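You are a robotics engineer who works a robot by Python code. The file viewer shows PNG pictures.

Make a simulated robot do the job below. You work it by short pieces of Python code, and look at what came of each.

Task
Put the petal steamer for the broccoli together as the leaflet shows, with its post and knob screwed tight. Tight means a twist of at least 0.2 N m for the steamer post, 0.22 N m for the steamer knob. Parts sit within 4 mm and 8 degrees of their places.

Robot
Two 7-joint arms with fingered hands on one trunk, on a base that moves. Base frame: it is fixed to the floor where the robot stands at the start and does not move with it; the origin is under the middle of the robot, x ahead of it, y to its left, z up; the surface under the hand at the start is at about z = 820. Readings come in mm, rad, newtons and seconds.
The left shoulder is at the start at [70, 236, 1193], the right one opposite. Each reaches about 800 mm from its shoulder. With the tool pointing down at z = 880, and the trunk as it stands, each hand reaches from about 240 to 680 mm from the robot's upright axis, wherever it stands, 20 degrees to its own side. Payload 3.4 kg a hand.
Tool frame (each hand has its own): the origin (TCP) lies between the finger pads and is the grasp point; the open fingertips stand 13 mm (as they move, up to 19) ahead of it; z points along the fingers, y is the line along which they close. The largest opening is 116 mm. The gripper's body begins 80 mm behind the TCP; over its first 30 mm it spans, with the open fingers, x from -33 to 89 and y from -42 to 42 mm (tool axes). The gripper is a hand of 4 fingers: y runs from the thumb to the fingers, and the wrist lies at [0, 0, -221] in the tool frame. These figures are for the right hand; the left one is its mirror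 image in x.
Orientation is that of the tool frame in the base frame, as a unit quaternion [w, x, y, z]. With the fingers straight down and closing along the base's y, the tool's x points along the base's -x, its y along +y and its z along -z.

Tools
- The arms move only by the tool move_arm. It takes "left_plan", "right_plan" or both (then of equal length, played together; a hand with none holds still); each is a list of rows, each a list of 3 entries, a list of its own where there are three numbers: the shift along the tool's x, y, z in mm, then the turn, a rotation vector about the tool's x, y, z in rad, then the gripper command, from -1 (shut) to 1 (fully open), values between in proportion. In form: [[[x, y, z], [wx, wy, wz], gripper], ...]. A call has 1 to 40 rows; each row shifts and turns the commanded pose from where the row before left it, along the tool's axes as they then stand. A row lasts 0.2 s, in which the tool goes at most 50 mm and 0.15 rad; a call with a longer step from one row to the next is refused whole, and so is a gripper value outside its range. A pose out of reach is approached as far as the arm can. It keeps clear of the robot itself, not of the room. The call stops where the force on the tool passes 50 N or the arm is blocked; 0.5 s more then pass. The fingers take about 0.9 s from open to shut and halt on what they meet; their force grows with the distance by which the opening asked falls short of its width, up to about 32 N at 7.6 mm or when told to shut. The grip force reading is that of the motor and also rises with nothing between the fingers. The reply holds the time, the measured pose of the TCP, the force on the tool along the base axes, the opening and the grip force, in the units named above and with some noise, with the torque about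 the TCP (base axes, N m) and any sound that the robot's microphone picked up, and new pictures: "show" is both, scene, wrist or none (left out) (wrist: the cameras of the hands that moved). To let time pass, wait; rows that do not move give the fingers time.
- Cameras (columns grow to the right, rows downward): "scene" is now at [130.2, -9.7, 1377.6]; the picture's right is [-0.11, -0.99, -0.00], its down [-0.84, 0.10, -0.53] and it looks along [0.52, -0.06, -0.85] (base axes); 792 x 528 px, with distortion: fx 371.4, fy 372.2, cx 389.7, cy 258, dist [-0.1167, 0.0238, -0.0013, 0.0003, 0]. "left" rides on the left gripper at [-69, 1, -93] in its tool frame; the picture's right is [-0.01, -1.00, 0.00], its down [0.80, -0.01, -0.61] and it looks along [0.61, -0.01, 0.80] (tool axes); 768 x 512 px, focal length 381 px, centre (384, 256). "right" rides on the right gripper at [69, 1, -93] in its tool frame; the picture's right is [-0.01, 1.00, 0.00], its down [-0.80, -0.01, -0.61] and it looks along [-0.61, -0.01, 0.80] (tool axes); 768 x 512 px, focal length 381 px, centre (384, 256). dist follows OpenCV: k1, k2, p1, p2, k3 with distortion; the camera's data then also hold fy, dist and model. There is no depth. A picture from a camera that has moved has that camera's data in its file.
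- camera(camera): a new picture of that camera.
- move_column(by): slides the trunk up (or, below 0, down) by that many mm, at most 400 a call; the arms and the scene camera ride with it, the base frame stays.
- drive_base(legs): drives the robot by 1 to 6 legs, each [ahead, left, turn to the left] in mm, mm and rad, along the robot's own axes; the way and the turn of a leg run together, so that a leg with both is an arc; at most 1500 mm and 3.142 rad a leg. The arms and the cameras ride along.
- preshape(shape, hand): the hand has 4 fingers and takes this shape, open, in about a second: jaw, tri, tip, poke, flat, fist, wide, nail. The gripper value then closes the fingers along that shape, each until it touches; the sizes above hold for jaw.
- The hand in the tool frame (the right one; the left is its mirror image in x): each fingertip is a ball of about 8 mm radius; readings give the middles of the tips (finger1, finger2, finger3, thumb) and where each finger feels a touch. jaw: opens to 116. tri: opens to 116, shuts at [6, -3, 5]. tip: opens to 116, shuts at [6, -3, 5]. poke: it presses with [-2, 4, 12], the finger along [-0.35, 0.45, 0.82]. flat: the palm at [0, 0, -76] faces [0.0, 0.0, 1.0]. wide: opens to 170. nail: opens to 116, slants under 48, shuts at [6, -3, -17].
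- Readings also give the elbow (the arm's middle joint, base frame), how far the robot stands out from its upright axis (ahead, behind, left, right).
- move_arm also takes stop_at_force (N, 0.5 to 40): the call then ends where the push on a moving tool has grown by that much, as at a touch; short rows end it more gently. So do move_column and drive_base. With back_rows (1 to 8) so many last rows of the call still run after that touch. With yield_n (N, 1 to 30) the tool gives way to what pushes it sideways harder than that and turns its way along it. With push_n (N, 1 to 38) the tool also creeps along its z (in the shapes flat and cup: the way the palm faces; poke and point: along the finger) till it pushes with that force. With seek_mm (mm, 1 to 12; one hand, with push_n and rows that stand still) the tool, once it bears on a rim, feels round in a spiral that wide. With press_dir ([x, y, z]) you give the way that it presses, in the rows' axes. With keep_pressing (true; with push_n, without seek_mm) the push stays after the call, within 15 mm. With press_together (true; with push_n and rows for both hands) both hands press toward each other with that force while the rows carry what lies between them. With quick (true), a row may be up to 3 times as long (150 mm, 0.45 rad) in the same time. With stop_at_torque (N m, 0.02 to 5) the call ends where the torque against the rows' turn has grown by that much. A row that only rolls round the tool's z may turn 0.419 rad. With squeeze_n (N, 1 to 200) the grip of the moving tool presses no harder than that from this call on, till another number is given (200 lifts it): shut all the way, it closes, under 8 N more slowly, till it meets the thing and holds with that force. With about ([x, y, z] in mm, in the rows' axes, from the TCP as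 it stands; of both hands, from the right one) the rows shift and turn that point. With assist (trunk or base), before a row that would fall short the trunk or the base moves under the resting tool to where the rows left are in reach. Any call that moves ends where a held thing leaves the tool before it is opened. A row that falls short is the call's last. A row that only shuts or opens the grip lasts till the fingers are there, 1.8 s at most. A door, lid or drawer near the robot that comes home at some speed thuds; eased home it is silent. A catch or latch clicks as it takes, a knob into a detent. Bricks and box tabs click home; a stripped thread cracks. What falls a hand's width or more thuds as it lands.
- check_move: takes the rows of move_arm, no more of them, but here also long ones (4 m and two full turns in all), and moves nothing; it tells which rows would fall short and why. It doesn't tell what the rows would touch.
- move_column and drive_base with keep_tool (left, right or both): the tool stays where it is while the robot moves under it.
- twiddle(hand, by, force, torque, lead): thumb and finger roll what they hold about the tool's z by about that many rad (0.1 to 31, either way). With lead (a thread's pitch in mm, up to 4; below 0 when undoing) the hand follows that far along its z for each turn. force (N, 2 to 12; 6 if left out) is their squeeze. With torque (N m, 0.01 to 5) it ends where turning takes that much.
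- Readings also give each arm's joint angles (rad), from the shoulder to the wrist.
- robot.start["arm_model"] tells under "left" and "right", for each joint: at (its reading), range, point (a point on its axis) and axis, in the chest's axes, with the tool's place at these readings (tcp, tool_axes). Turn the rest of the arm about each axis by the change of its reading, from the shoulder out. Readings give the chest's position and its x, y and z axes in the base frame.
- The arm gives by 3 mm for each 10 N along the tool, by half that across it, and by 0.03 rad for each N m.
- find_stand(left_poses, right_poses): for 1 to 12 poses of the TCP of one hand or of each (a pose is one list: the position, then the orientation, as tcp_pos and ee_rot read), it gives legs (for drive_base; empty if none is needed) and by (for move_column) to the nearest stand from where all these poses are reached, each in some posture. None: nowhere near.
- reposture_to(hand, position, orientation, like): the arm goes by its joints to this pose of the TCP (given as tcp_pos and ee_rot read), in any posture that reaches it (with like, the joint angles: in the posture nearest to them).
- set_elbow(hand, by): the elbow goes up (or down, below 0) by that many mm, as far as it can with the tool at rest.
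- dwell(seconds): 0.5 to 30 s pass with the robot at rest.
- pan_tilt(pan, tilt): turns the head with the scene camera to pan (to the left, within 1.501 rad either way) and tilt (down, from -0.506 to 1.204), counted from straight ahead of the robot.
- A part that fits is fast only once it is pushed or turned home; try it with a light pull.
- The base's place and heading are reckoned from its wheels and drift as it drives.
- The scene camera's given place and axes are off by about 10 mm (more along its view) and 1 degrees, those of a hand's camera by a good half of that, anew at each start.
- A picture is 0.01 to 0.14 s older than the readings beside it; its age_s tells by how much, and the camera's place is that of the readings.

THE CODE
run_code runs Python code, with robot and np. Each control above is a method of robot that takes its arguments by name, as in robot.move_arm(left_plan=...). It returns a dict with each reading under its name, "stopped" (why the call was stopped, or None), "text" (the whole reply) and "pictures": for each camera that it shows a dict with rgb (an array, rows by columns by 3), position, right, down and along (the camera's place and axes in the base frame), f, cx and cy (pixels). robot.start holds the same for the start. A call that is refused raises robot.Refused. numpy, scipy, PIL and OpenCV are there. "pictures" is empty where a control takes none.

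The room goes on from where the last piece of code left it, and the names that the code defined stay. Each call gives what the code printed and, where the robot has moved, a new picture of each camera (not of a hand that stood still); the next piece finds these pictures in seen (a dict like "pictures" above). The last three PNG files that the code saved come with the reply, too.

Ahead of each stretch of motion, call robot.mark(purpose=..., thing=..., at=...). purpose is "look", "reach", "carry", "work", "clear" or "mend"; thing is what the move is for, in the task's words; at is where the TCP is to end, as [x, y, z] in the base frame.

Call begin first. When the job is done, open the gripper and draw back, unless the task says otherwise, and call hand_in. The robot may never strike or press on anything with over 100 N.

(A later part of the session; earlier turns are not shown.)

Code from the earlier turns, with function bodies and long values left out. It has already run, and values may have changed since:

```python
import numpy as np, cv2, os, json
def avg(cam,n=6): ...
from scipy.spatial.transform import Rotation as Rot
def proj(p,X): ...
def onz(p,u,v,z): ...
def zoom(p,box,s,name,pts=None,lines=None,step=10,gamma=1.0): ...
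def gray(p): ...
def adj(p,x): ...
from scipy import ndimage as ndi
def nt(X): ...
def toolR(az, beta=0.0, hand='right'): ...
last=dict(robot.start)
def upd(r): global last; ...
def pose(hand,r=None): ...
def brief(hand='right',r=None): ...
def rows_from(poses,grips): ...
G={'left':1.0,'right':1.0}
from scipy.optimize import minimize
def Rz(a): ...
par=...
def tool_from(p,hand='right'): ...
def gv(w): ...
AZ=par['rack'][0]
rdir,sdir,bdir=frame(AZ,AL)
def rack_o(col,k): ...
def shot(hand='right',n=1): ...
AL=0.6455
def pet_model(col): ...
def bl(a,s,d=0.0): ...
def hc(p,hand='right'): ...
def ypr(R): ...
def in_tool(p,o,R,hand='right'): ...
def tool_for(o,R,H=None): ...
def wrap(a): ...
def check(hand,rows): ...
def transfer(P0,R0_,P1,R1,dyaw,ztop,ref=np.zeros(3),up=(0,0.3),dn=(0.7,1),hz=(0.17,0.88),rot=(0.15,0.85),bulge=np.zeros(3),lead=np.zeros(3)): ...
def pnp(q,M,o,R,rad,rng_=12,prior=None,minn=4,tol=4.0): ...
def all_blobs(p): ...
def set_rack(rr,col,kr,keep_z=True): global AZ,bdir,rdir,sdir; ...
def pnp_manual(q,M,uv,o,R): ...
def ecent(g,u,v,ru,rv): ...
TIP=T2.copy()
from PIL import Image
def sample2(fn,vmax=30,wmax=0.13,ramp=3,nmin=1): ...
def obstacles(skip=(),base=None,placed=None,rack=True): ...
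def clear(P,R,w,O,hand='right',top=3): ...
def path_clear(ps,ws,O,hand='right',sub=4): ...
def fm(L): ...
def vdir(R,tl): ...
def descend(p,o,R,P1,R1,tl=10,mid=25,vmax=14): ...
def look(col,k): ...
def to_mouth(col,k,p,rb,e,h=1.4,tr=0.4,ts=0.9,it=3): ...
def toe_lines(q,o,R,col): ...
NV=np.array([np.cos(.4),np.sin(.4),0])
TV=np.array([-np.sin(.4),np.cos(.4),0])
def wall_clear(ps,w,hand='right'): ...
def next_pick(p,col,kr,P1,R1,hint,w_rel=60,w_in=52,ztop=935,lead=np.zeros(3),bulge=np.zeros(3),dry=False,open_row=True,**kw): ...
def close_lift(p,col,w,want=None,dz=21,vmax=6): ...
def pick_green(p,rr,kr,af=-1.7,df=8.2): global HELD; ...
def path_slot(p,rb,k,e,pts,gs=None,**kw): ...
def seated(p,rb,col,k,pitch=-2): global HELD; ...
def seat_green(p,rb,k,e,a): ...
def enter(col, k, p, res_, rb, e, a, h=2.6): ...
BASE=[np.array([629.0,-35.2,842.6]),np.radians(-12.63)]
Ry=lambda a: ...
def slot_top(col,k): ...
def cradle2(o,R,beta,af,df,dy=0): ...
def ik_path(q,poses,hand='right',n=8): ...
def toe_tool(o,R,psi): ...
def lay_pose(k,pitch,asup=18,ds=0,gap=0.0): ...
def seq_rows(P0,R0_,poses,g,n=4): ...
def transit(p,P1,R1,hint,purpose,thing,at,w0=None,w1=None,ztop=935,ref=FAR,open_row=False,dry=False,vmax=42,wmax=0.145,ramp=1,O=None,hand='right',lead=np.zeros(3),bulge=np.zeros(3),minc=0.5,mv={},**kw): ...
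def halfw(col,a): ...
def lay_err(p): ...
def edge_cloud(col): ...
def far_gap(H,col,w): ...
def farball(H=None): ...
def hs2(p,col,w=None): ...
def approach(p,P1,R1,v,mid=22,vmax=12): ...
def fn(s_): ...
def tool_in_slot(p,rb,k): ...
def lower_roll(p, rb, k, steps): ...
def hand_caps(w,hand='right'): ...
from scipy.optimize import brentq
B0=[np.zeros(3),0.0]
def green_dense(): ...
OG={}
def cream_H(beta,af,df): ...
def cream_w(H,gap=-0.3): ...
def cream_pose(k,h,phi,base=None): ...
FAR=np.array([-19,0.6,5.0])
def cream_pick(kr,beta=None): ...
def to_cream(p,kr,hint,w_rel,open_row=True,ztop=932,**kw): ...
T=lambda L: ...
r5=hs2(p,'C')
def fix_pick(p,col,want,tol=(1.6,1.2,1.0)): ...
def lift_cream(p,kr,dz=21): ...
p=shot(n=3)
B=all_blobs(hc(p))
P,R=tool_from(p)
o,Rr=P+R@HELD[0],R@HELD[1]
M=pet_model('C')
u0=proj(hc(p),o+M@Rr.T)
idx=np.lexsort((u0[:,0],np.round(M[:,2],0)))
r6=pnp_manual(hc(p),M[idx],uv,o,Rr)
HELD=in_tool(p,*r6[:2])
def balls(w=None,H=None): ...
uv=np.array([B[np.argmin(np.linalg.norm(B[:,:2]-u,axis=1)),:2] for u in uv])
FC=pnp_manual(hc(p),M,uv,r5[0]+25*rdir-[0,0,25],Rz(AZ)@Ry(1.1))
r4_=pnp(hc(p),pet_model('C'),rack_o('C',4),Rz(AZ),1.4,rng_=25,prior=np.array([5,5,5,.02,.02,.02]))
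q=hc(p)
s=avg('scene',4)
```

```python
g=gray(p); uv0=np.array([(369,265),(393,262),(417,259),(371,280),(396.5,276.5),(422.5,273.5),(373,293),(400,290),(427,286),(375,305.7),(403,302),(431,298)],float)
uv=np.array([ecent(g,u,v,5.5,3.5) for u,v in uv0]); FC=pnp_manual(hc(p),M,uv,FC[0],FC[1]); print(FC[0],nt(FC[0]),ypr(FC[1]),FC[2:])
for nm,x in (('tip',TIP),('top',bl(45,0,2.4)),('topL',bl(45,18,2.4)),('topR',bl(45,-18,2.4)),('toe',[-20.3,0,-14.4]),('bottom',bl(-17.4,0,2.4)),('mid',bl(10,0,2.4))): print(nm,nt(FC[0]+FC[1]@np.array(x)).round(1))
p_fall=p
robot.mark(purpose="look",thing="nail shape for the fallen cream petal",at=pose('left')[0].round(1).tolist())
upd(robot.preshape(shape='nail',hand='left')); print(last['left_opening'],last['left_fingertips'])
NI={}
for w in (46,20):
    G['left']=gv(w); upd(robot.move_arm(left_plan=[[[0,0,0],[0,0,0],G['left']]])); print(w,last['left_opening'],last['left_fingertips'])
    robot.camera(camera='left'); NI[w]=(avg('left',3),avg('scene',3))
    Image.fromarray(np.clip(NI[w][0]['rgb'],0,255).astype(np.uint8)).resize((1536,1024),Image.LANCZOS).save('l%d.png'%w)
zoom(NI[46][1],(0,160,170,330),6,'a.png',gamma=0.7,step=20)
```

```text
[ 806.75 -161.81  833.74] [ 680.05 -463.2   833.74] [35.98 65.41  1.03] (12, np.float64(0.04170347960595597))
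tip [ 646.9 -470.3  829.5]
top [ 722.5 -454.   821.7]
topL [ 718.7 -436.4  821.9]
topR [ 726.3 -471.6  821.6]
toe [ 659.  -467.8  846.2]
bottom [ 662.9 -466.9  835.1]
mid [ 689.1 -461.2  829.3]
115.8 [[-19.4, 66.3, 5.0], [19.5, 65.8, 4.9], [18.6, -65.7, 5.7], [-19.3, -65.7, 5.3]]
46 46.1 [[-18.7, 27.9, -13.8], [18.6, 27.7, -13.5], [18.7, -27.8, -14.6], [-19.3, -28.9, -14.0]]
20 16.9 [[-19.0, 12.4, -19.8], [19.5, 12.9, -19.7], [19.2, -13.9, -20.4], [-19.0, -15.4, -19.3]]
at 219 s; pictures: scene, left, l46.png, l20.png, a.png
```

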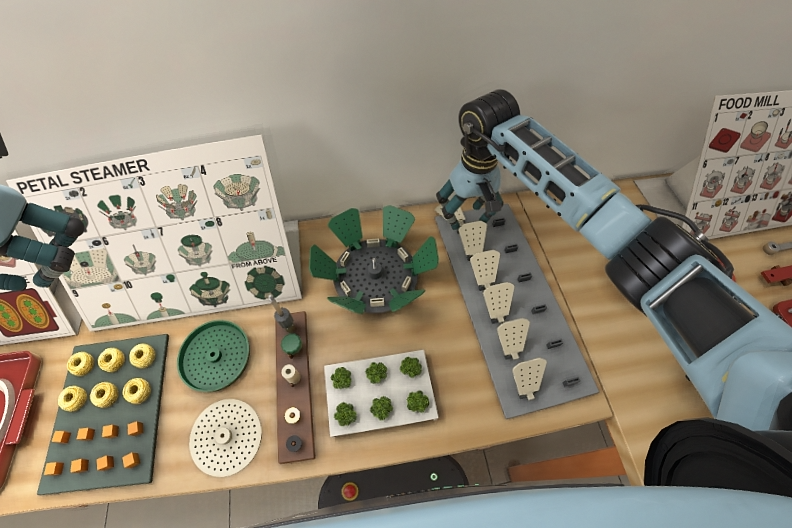

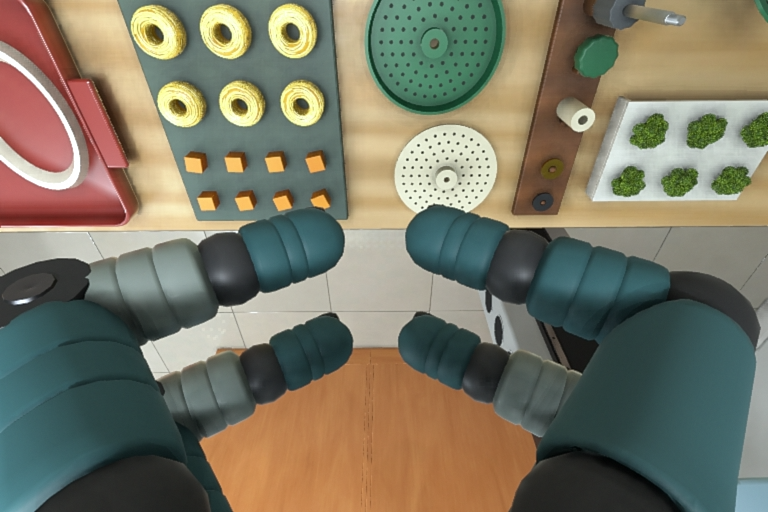

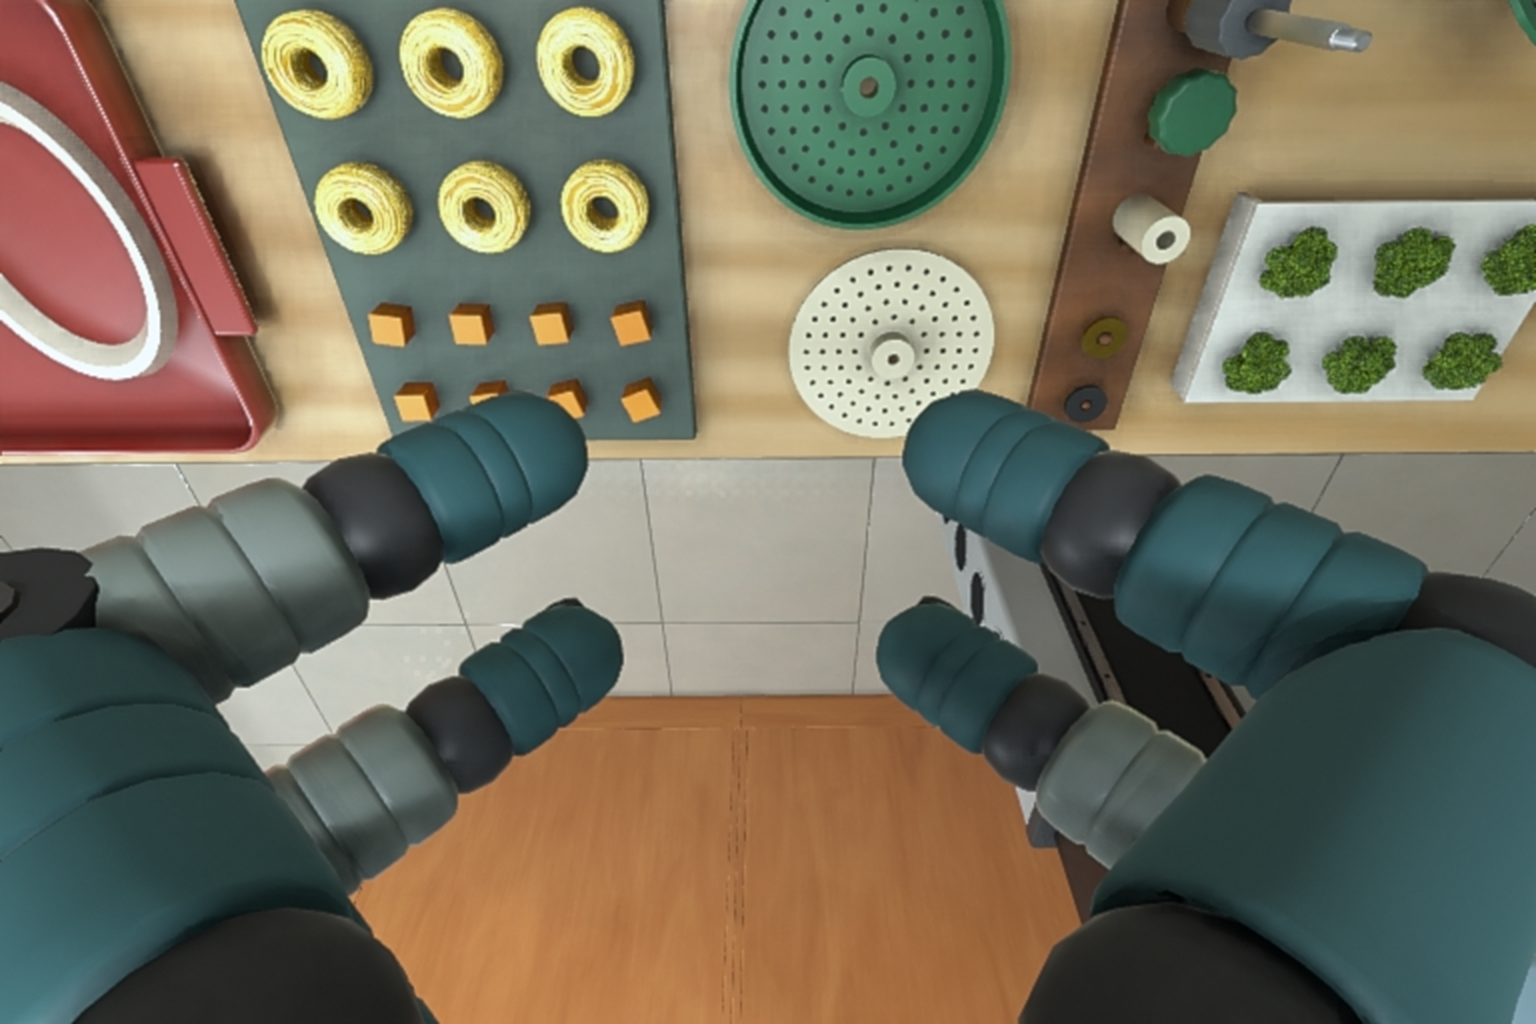

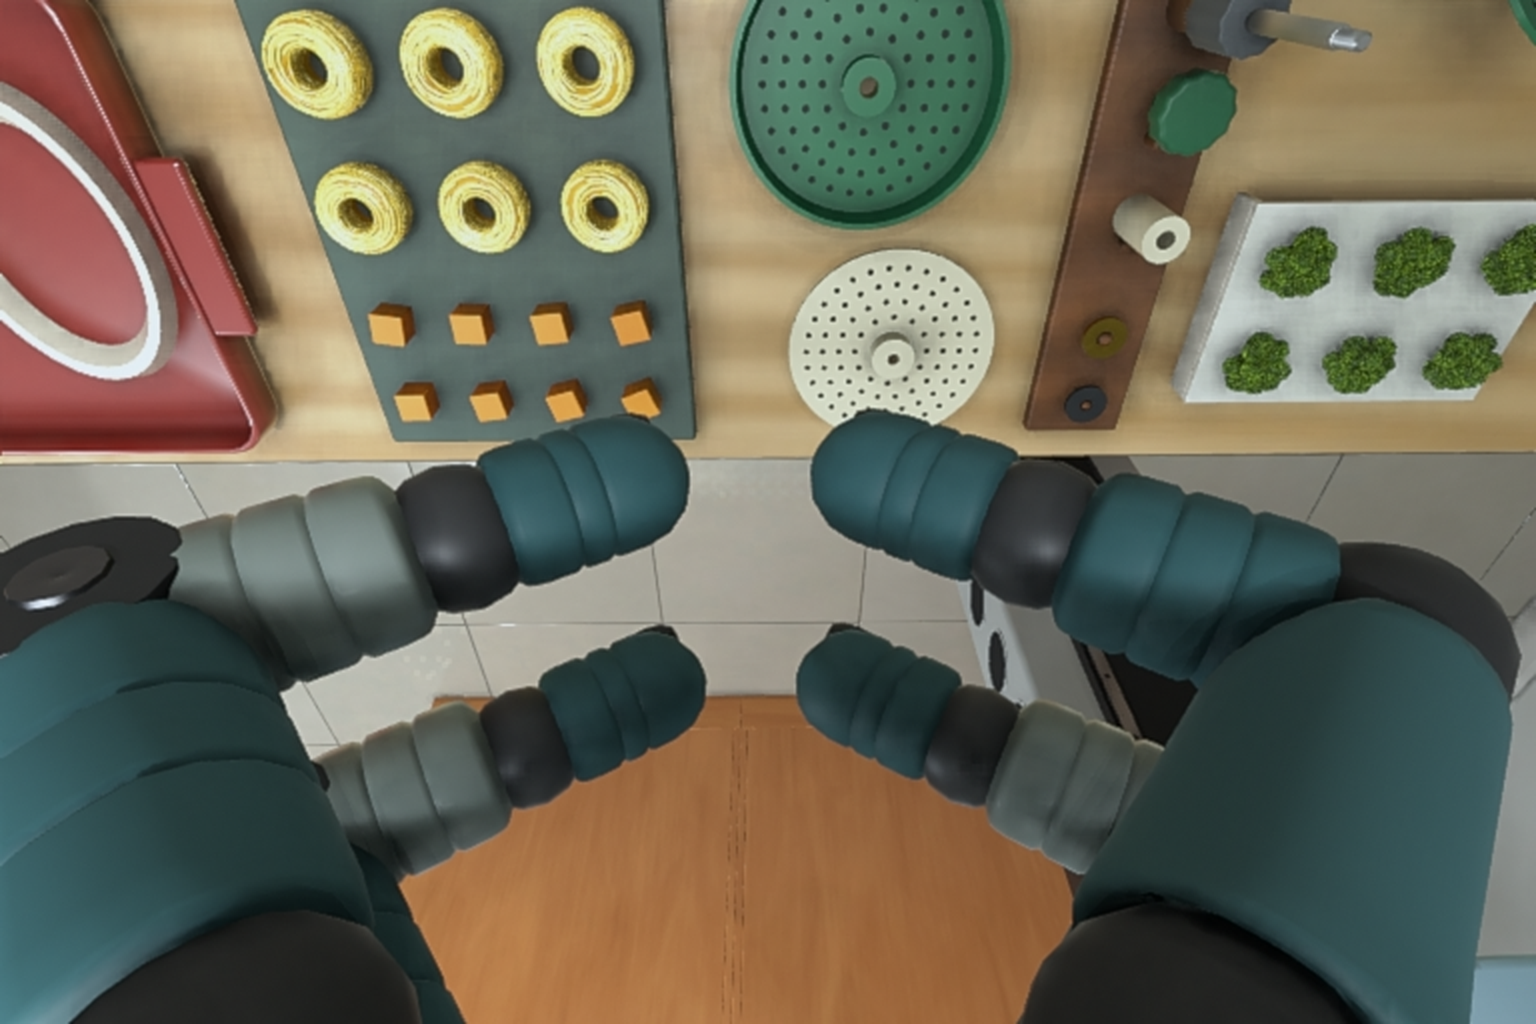

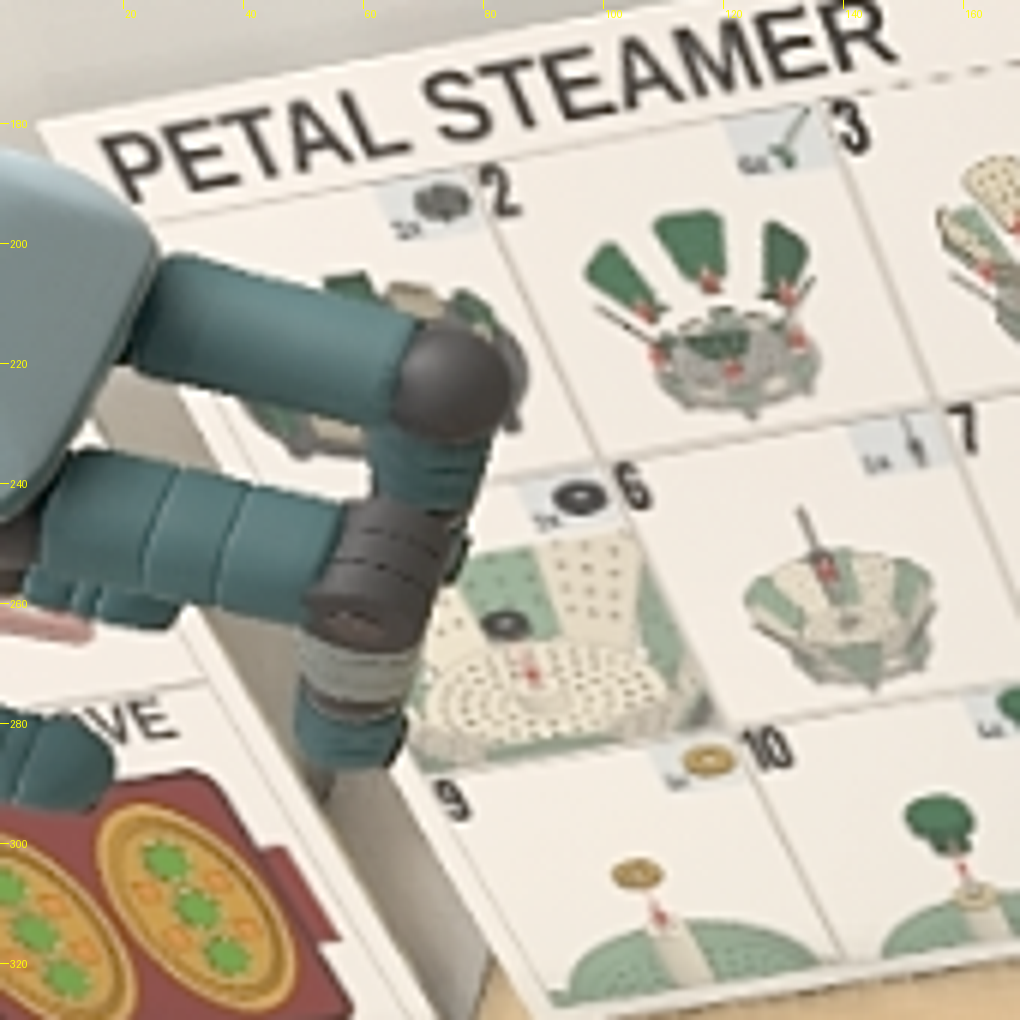

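```python
MID=np.array([0,0.6,5.0]); BD=bl(1,0,0); ND=bl(0,0,1); SD=np.array([0,1.,0])
def face_H(side,ap=37,psi=0.0):
    z=-BD*np.cos(psi)+SD*np.sin(psi); x=side*(SD*np.cos(psi)+BD*np.sin(psi)); Rt=np.c_[x,np.cross(z,x),z]; P=bl(ap,0,1.2)-Rt@MID; return (-Rt.T@P,Rt.T)
for ap in (35,37,39):
    H=face_H(1,ap); out=[]
    for phi in (0,-2,-4):
        f=lambda h,w=2.4:clear(*tool_for(*cream_pose(1,h,phi,B0),H),w,OG,top=1)[0]
        h=brentq(lambda h:f(h)[0],-25,25,xtol=0.1); out.append((phi,round(h,1),f(h)[2],f(h,12)[0]))
    print(ap,out)
P0,R0_=tool_from(p); up=np.array([0,0,70.])
for side in (1,-1):
    H=face_H(side)
    for kr in range(5):
        P1,R1=tool_for(rack_o('C',kr)-4*NV,Rz(AZ),H); hint=-1.57 if side==1 else 1.57
        for hh in ((-1.57,4.7) if side==1 else (1.57,)):
            print(side,kr,hh,wall_clear([(P1,R1)],14),check('right',seq_rows(P0,R0_,[(P0+up,R0_,0,1),(P1-40*R1[:,2],R1,hh,8),(P1,R1,0,1),(P1+up,R1,0,1)],0)).split('\n')[0][:150])
```

```text
35 [(0, -2.8, 'f2.tip', np.float64(-2.3)), (-2, -4.6, 'f2.tip', np.float64(-2.2)), (-4, -6.6, 'f2.tip', np.float64(-2.2))]
37 [(0, -4.2, 'f2.tip', np.float64(-2.1)), (-2, -6.0, 'f2.tip', np.float64(-2.3)), (-4, -8.0, 'f2.tip', np.float64(-2.3))]
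39 [(0, -5.5, 'f2.tip', np.float64(-1.7)), (-2, -7.4, 'f2.tip', np.float64(-2.2)), (-4, -9.4, 'f2.tip', np.float64(-2.3))]
1 0 -1.57 212.5 right hand would fall short: row 5, 6, 7, 8, 9, 10, 11 (row 5: joint 6, 7 at its end (1 is at the shoulder); short by 18.0 mm and 0.105 rad; another p
1 0 4.7 212.5 every row is in reach
1 1 -1.57 144.7 right hand would fall short: row 5, 6, 7, 8, 9, 10, 11 (row 5: joint 6, 7 at its end (1 is at the shoulder); short by 6.0 mm and 0.052 rad; another po
1 1 4.7 144.7 every row is in reach
1 2 -1.57 76.8 right hand would fall short: row 6, 7, 8, 9, 10, 11 (row 6: joint 6, 7 at its end (1 is at the shoulder); short by 14.0 mm and 0.157 rad; another post
1 2 4.7 76.8 every row is in reach
1 3 -1.57 9.0 right hand would fall short: row 7, 8, 9, 10, 11 (row 7: joint 3, 7 at its end (1 is at the shoulder); short by 7.0 mm and 0.105 rad; another posture 
1 3 4.7 9.0 every row is in reach
1 4 -1.57 -58.8 right hand would fall short: row 7, 8, 9, 10, 11 (row 7: the arm is stretched; short by 3.0 mm and 0.157 rad; no clear posture reaches the last pose f
1 4 4.7 -58.8 right hand would fall short: row 8, 9, 10, 11 (row 8: the arm is stretched; short by 3.0 mm and 0.314 rad; no clear posture reaches the last pose from
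-1 0 1.57 211.5 every row is in reach
-1 1 1.57 143.7 every row is in reach
-1 2 1.57 75.9 every row is in reach
-1 3 1.57 8.0 every row is in reach
-1 4 1.57 -59.8 right hand would fall short: row 7, 8, 9, 10, 11 (row 7: the arm is stretched; short by 4.0 mm and 0.175 rad; no clear posture reaches the last pose f
at 219 s; pictures: scene
```

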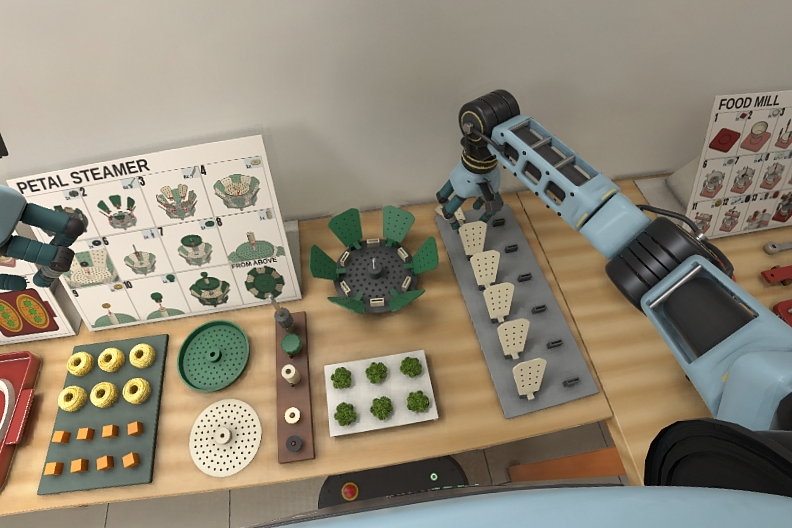

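```python
for side,hh in ((1,4.7),(-1,1.57)):
    H=face_H(side,38.5); P1,R1=tool_for(rack_o('C',2)-4*NV,Rz(AZ),H); S0=[(P0+up,R0_,0,1),(P1+up,R1,hh,8)]
    print('rack clearance',fm(clear(*tool_for(rack_o('C',2),Rz(AZ),H),12,obstacles(skip=(('C',2),)))))
    for k in (11,9,7,5):
        P2,R2=tool_for(*cream_pose(k,-7,-3),H); d=wrap(BASE[1]+k*np.pi/6-AZ)
        for hint in (d,d-np.sign(d)*2*np.pi):
            if abs(hint)>4.5: continue
            try: t=check('right',seq_rows(P0,R0_,S0+[(P2+[0,0,65],R2,hint,12),(P2,R2,0,2)],0)).split('\n')[0][:130]
            except Exception as ex: t=str(ex)[:80]
            print(side,k,round(hint,2),nt(P2-221*R2[:,2]).round(0),wall_clear([(P2,R2)],14),t)
```

```text
rack clearance [(-2.1, 'C3', 'f2.prox'), (42.6, 'P-2', 'cam'), (43.8, 'C1', 'th.tip')]
1 11 -1.18 [ 657. -478. 1103.] 16.0 every row is in reach
1 9 -2.23 [ 437. -457. 1103.] 169.5 every row is in reach
1 9 4.05 [ 437. -457. 1103.] 169.5 right hand would fall short: row 12, 13, 14, 15, 16, 17, 18, 19, 20, 21, 22, 23 (row 12: joint 7 at its end (1 is at the shoulder)
1 7 3.0 [ 346. -256. 1103.] 239.2 right hand would fall short: row 14, 15, 16, 17, 18, 19, 20, 21, 22, 23 (row 14: joint 7 at its end (1 is at the shoulder); short 
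1 7 -3.28 [ 346. -256. 1103.] 239.2 every row is in reach
1 5 1.96 [ 474.  -76. 1103.] 176.0 right hand would fall short: row 16, 17, 18, 19, 20, 21, 22, 23 (row 16: joint 6, 7 at its end (1 is at the shoulder); short by 21
1 5 -4.33 [ 474.  -76. 1103.] 176.0 every row is in reach
rack clearance [(-3.3, 'C3', 'th.prox'), (44.7, 'C1', 'f2.tip'), (49.3, 'C4', 'f3.prox')]
-1 11 -1.18 [ 657. -479. 1103.] 24.5 every row is in reach
-1 9 -2.23 [ 437. -458. 1103.] 192.2 every row is in reach
-1 9 4.05 [ 437. -458. 1103.] 192.2 every row is in reach
-1 7 3.0 [ 345. -256. 1103.] 240.2 every row is in reach
-1 7 -3.28 [ 345. -256. 1103.] 240.2 right hand would fall short: row 19, 20, 21, 22, 23 (row 19: joint 5, 7 at its end (1 is at the shoulder); short by 15.0 mm and 0.
-1 5 1.96 [ 474.  -75. 1103.] 141.0 every row is in reach
-1 5 -4.33 [ 474.  -75. 1103.] 141.0 right hand would fall short: row 17, 18, 19, 20, 21, 22, 23 (row 17: joint 5, 7 at its end (1 is at the shoulder); short by 27.0 m
at 219 s; pictures: scene
```

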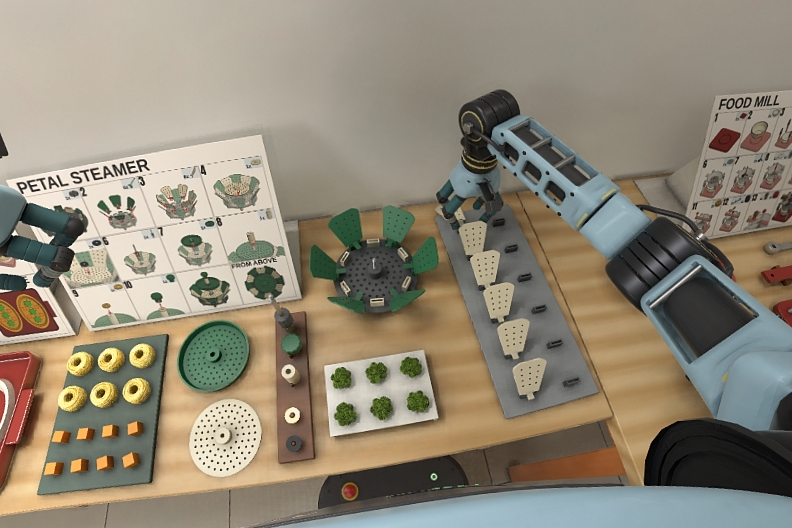

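```python
def finger_pts(w):
    yt=w/2+8; yp=np.interp(w,[0,13,36,56,116],[38,42,48,52,62]); dy=yp-yt; zp=5-np.sqrt(52**2-dy**2)
    ang=np.arcsin(dy/52)*1.08
    return np.array([yt,5]),np.array([yt+20*np.sin(ang),5-20*np.cos(ang)]),np.array([yp,zp]),np.array([28,-85.])
def rack_socks(): return np.concatenate([slot_top(c,k)+np.array([[r,s_,z] for r in (-2.7,2.7) for s_ in np.linspace(-10.7,10.7,7) for z in (-1.2,-7,-13)])@Rz(AZ).T for k in range(6) for c in 'GC'])
ROFF=np.array([-2.0,-0.5,0])   # rack as seen from this kind of posture
Rt=toolR(AZ,np.radians(-28)); Cb=slot_top('G',0)+ROFF+Rz(AZ)@np.array([3.9+8+9,0,-3.0]); P1=Cb-Rt@FAR
PULL=Rz(AZ)@np.array([-np.cos(np.radians(13)),-np.sin(np.radians(13)),0])
O=obstacles(); O['rs']=rack_socks(); P0,R0_=tool_from(p)
fn=transfer(P0,R0_,P1+[0,0,14],Rt,0.0,925,FAR,up=(0,0.22),dn=(0.7,1),hz=(0.14,0.85),rot=(0.3,0.85),bulge=-25*TV)
ps=sample2(fn,vmax=42,wmax=0.145,ramp=1); n=len(ps)-1; ws=[40]*3+[1]*(n-3); print(n,fm(path_clear(ps,ws,O)),wall_clear(ps,40))
print(fm(clear(P1,Rt,0,O)))
print(check('right',rows_from(ps+[(P1,Rt),(P1+45*PULL,Rt),(P1+92*PULL,Rt),(P1+92*PULL+[0,0,45],Rt)],[-1.0]*40)))
```

```text
12 [(0.5, 'C4', 'th.tip', 0.5), (2.8, 'C0', 'f2.prox', 12.0), (9.2, 'rs', 'f2.nail', 12.0), (22.1, 'C3', 'f1.nail', 3.2), (35.7, 'C2', 'f1.tip', 5.0)] 42.7
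[(5.8, 'C0', 'f2.prox'), (7.1, 'rs', 'f2.nail'), (36.2, 'C1', 'f2.prox')]
every row is in reach
right fingertips at the last pose, as now bent (base frame): [[407.0, -436.0, 900.0], [438.0, -421.0, 883.0], [461.0, -472.0, 883.0], [431.0, -486.0, 900.0]]
at 219 s; pictures: scene
```

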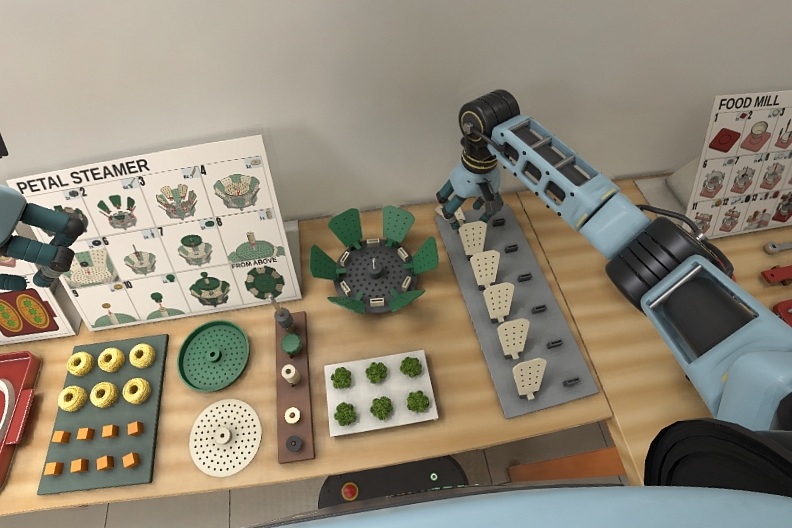

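```python
Rt=Rot.from_rotvec(rdir*np.radians(7)).as_matrix()@toolR(AZ,np.radians(-28)); print(nt(-221*Rt[:,2]))
P1=Cb-Rt@FAR
fn=transfer(P0,R0_,P1+[0,0,14],Rt,0.0,925,FAR,up=(0,0.22),dn=(0.7,1),hz=(0.16,0.85),rot=(0.3,0.85),bulge=-25*TV,lead=6*NV)
ps=sample2(fn,vmax=42,wmax=0.145,ramp=1); n=len(ps)-1; ws=[40]*4+[1]*(n-4); pc=fm(path_clear(ps,ws,O)); print(n,pc,wall_clear(ps,40))
rows=rows_from(ps,[gv(w) for w in ws]); t=check('right',rows); print(t)
if pc[0][0]>1 and 'fall short' not in t:
    robot.mark(purpose="reach",thing="petal rack",at=P1.round(1).tolist()); G['right']=gv(1)
    upd(robot.move_arm(right_plan=rows,squeeze_n=3)); brief(); shot(); p=shot(n=2)
    q=hc(p); L=[]
    for c,k in (('G',0),('C',0)):
        X=slot_top(c,k)+ROFF+np.array([[-3.9,-11.9,0],[3.9,-11.9,0],[3.9,11.9,0],[-3.9,11.9,0],[-3.9,-11.9,0]])@Rz(AZ).T; L.append(proj(q,X))
    zoom(p,(200,0,768,380),2,'a.png',lines=L,gamma=0.6,step=40)
```

```text
[104.64 -19.54 193.68]
12 [(1.8, 'C4', 'th.tip', 0.2), (8.4, 'C0', 'f2.prox', 12.0), (8.6, 'rs', 'f3.nail', 12.0), (22.2, 'C3', 'f1.nail', 3.5), (37.2, 'C2', 'f1.nail', 5.0)] 39.9
every row is in reach
right fingertips at the last pose, as now bent (base frame): [[480.0, -381.0, 873.0], [510.0, -365.0, 856.0], [533.0, -416.0, 848.0], [504.0, -431.0, 866.0]]
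t 222.8 stop None P [510.8, -398.8, 866.4] F [0.1, 0.1, -0.2] T [0.0, -0.03, 0.01] open 0.1 gf 3.4
   q [0.129, 1.306, -0.674, 2.039, -1.712, 1.588, 2.098] chest [168.1, -191.0, 1259.6] []
at 223 s; pictures: scene, right, a.png
```

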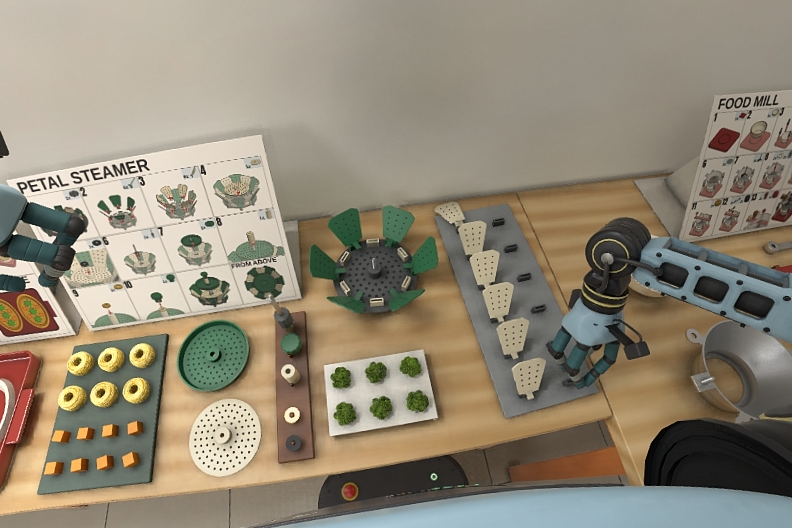

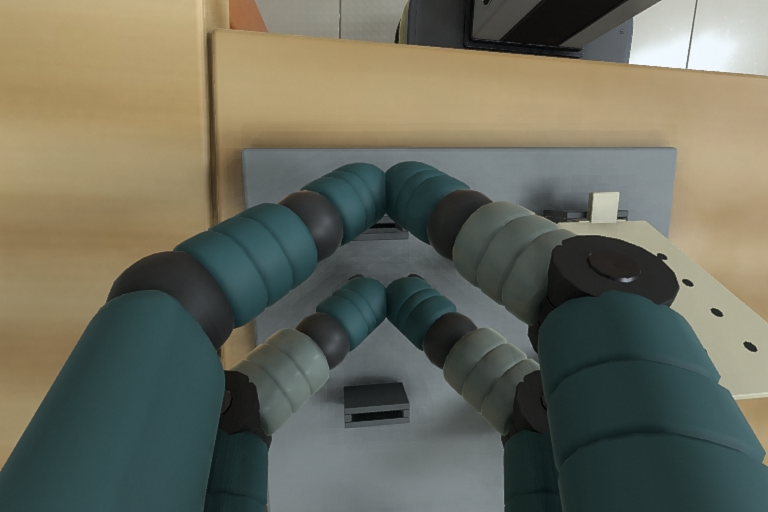

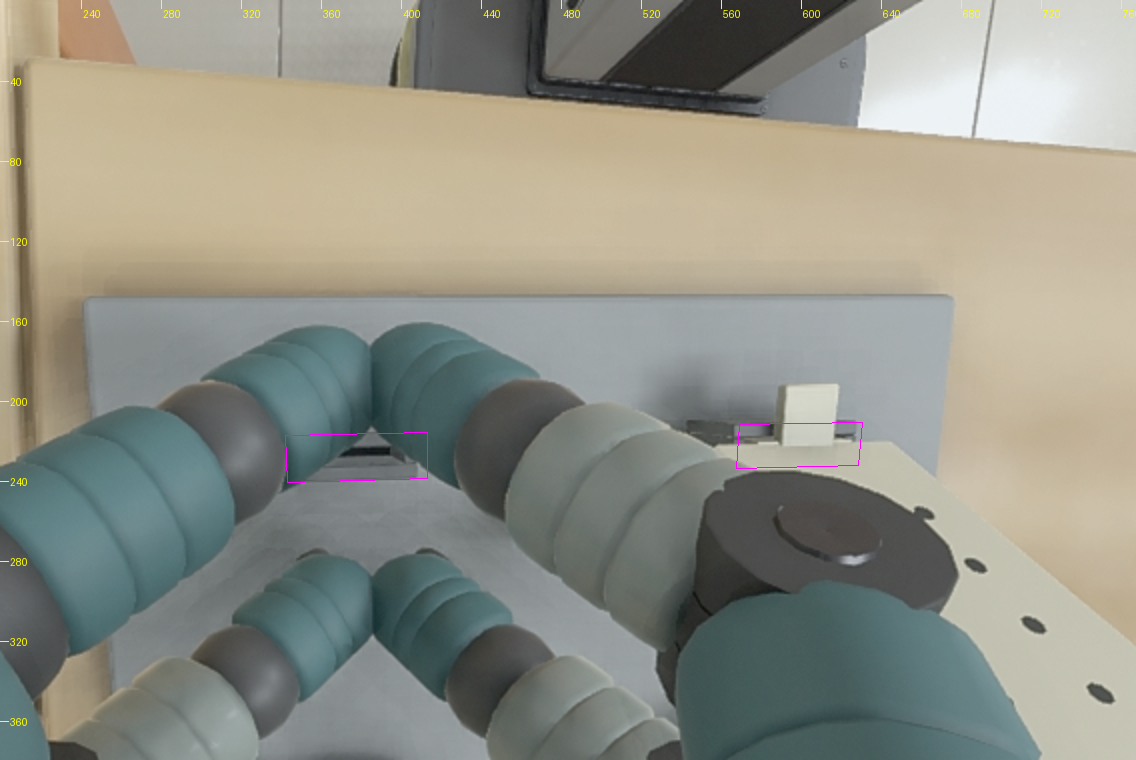

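```python
print('rack front corners',nt(onz(q,243,149,826.5)),nt(onz(q,676,148,826.5)),'table edge',nt(onz(q,300,37,820)),nt(onz(q,700,70,820)))
RACK0=par['rack'].copy(); AZ0=AZ
P0,R0_=tool_from(p); Pd=P1-1.0*TV
ps=[(P0,R0_),((P0+Pd)/2,Rt),(Pd+2*PULL+[0,0,1.5],Rt)]+[(Pd+d*PULL,Rt) for d in (6,10,16,25,37,50,63,75,84,90,93)]
robot.mark(purpose="work",thing="petal rack",at=ps[-1][0].round(1).tolist())
upd(robot.move_arm(right_plan=rows_from(ps,[G['right']]*len(ps)))); brief(); shot(); p=shot(n=2)
s=avg('scene',4); sq=adj(s,par['S']); zoom(s,(410,170,650,470),4,'a.png',gamma=0.8,step=20)
```

```text
rack front corners [ 280.17 -611.64  826.5 ] [ 273.41 -443.98  826.5 ] table edge [ 239.9  -592.21  820.  ] [ 241.39 -432.1   820.  ]
t 225.8 stop None P [437.8, -455.4, 850.4] F [1.4, 0.7, 0.1] T [0.04, 0.0, -0.02] open 0.1 gf 2.6
   q [-0.105, 1.658, -0.789, 2.213, -1.672, 1.15, 2.065] chest [168.0, -190.9, 1259.6] []
at 226 s; pictures: scene, right, a.png
```

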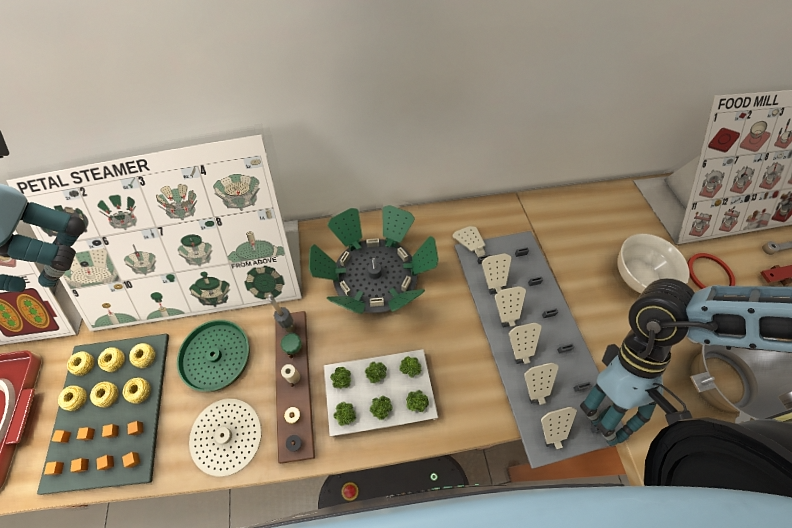

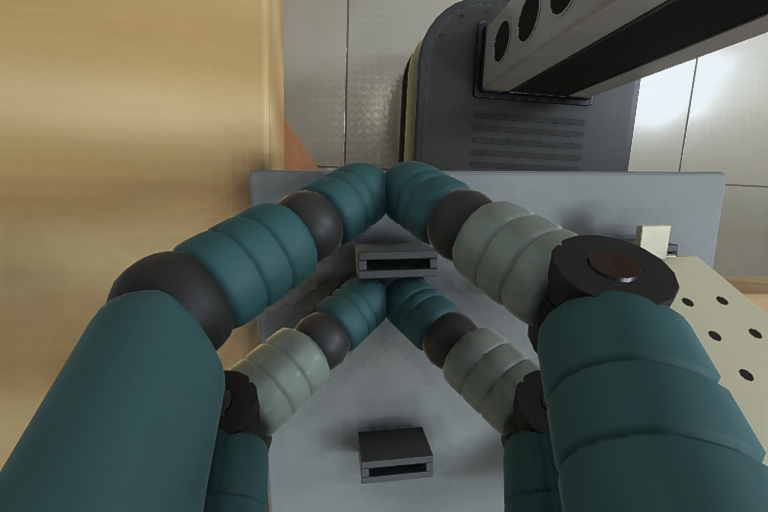

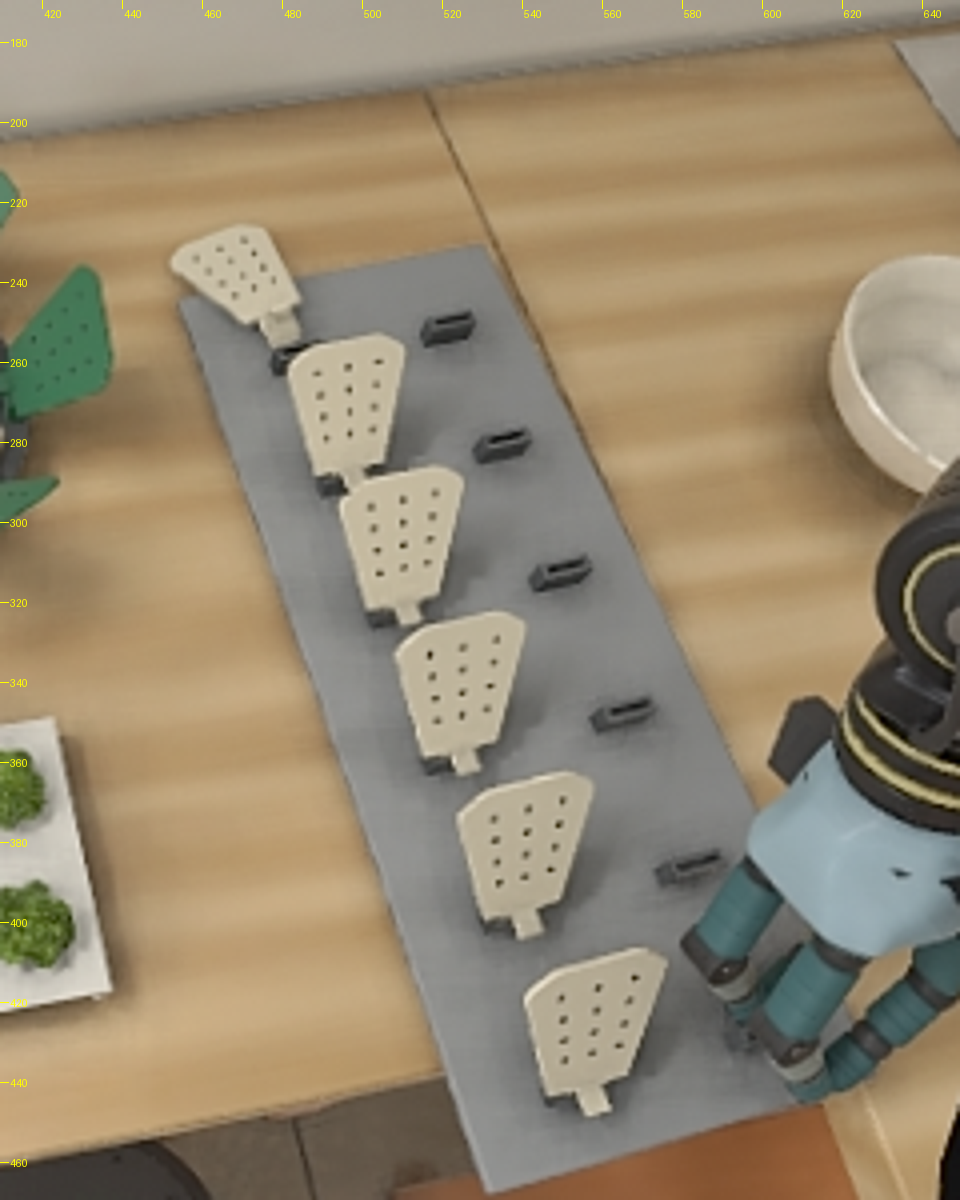

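```python
def dark_fit(q,M,o,R,rng_=8,yr=3,sig=0.6):
    g=gray(q); gs=cv2.GaussianBlur(g,(0,0),sig); D=cv2.morphologyEx(gs,cv2.MORPH_CLOSE,np.ones((5,5)))-gs
    sc=lambda x:-ndi.map_coordinates(D,proj(q,o+[x[0],x[1],0]+M@(Rz(np.radians(x[2]))@R).T)[:,::-1].T,order=1).mean()
    c=[(sc([a_,b_,y]),a_,b_,y) for a_ in np.arange(-rng_,rng_+.1,1.0) for b_ in np.arange(-rng_,rng_+.1,1.0) for y in np.arange(-yr,yr+.01,yr/8)]
    r_=minimize(sc,min(c)[1:],method='Nelder-Mead'); return o+[r_.x[0],r_.x[1],0],Rz(np.radians(r_.x[2]))@R,-r_.fun
o=rack_o('C',2); Mall=np.concatenate([Rz(AZ).T@(rack_o('C',k)-o)+pet_model('C') for k in range(5)])
fr=dark_fit(sq,Mall,o+84*PULL,Rz(AZ)); print(nt(fr[0]-o),ypr(fr[1]),fr[2])
FC2=dark_fit(sq,pet_model('C'),FC[0]+fr[0]-o,FC[1],rng_=10,yr=12); print(nt(FC2[0]),ypr(FC2[1]),FC2[2])
set_rack(fr,'C',2); print(np.degrees(AZ),[nt(rack_o('C',k)).round(0) for k in range(6)])
zoom(s,(430,210,600,450),5,'a.png',pts=np.r_[proj(sq,fr[0]+Mall@fr[1].T),proj(sq,FC2[0]+pet_model('C')@FC2[1].T)],gamma=0.8,step=20)
```

```text
[-82.26 -19.95   0.  ] [24.57  0.    0.  ] 52.59115219116211
[ 605.9  -485.1   833.74] [36.89 65.41  1.03] 33.834537506103516
24.56581282505144 [array([ 233., -503.,  859.]), array([ 300., -501.,  859.]), array([ 368., -499.,  859.]), array([ 436., -497.,  859.]), array([ 504., -495.,  859.]), array([ 572., -493.,  859.])]
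at 226 s; pictures: a.png
```

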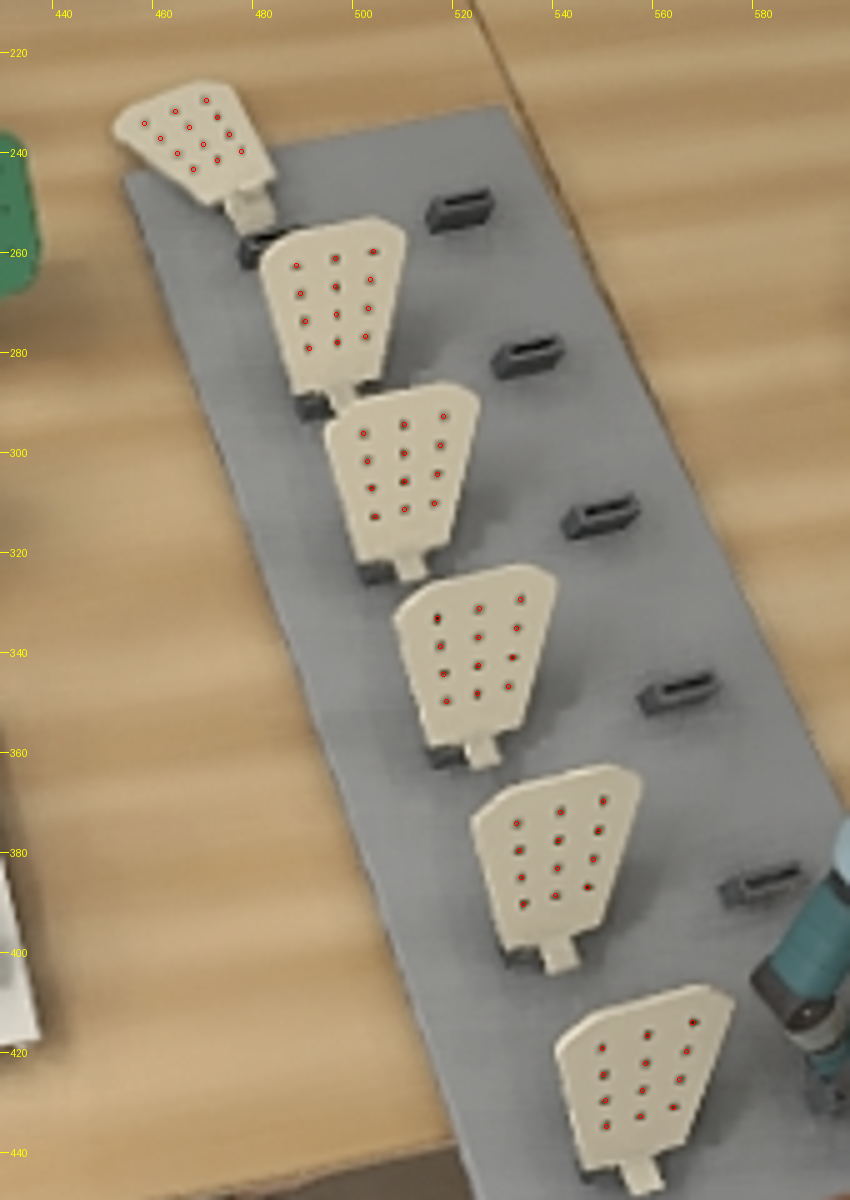

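```python
HF=face_H(-1,38.5); PP=-2.5
def face_pick(o,R,back=0.0):
    Rp=R@Ry(np.radians(PP)); piv=np.array([-10.3,0,-24.]); P1,R1=tool_for(o+R@piv-Rp@piv,Rp,HF); return P1-back*R1[:,2],R1
O=obstacles(); O['rs']=rack_socks()
P1,R1=face_pick(rack_o('C',4)+ROFF,Rz(AZ)); Ph=P1-19*R1[:,2]+[0,0,2]
print(nt(Ph-221*R1[:,2]),fm(clear(Ph,R1,16,O)))
p_=transit(p,Ph,R1,1.57,"reach","cream petal",P1,w0=1,w1=17,ztop=935,ref=MID,O=O,lead=8*NV-10*TV,minc=-2,dn=(0.8,1),hz=(0.15,0.9),rot=(0.15,0.75),dry=True)
```

```text
[ 662.91 -490.43 1094.43] [(8.3, 'C4', 'th.tip'), (50.3, 'rs', 'th.tip'), (53.3, 'C3', 'f1.nail')]
16 rows [(1.6, 'rs', 'f2.tip', 0.0), (8.6, 'C4', 'th.tip', 16.0), (13.4, 'C0', 'f2.prox', 0.3), (21.5, 'C3', 'f3.nail', 12.7), (26.5, 'C2', 'f3.nail', 10.3)] wall 19.1
every row is in reach
right fingertips at the last pose, as now bent (base frame): [[686.0, -264.0, 912.0], [669.0, -230.0, 913.0], [679.0, -226.0, 906.0], [694.0, -259.0, 905.0]]
at 226 s; pictures: scene
```

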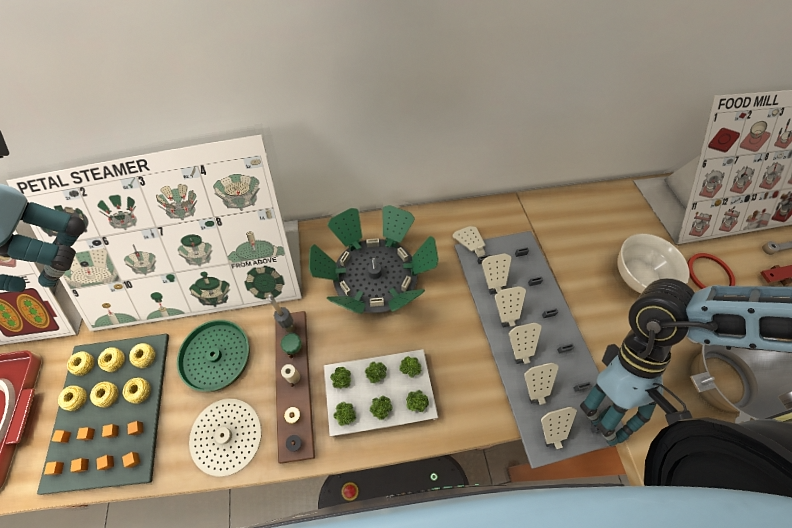

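```python
p_=transit(p,Ph,R1,1.57,"reach","cream petal",P1,w0=1,w1=17,ztop=935,ref=MID,O=O,lead=8*NV-10*TV,minc=-2,dn=(0.8,1),hz=(0.15,0.9),rot=(0.15,0.75))
if p_ is not None: p=p_
def pet_wire(col):
    aa=np.array([-17.4,36.3,45]); hw=halfw(col,aa); e=-28.1 if col=='G' else -20.3; L=[]
    for d in (0,2.4): L.append(np.array([bl(a_,h_,d) for a_,h_ in zip(aa,hw)]+[bl(a_,-h_,d) for a_,h_ in zip(aa[::-1],hw[::-1])]+[bl(-17.4,hw[0],d)]))
    for z in (-13.3,-15.6): L.append(np.array([[-10.5,-5,z],[e,-5,z],[e,5,z],[-10.5,5,z]]))
    for r in (-11.5,-9.1): L.append(np.array([[r,-8.85,-14],[r,-8.85,-29],[r,-7,-32.6],[r,7,-32.6],[r,8.85,-29],[r,8.85,-14]]))
    return L
q=hc(p); L=[proj(q,rack_o('C',k)+ROFF+X@Rz(AZ).T) for k in (4,3) for X in pet_wire('C')]
zoom(p,(300,40,620,320),4,'a.png',lines=L,gamma=0.8,step=20)
```

```text
16 rows [(1.6, 'rs', 'f2.tip', 0.0), (8.6, 'C4', 'th.tip', 16.0), (13.4, 'C0', 'f2.prox', 0.3), (21.5, 'C3', 'f3.nail', 12.7), (26.5, 'C2', 'f3.nail', 10.3)] wall 19.1
t 229.7 stop None P [685.8, -245.0, 910.0] F [0.1, 0.7, -0.1] T [-0.01, -0.02, 0.01] open 16.6 gf 0.1
   q [1.196, 0.506, -1.443, 0.946, -1.569, 1.89, 0.412] chest [168.4, -190.3, 1259.8] []
at 230 s; pictures: scene, right, a.png
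```

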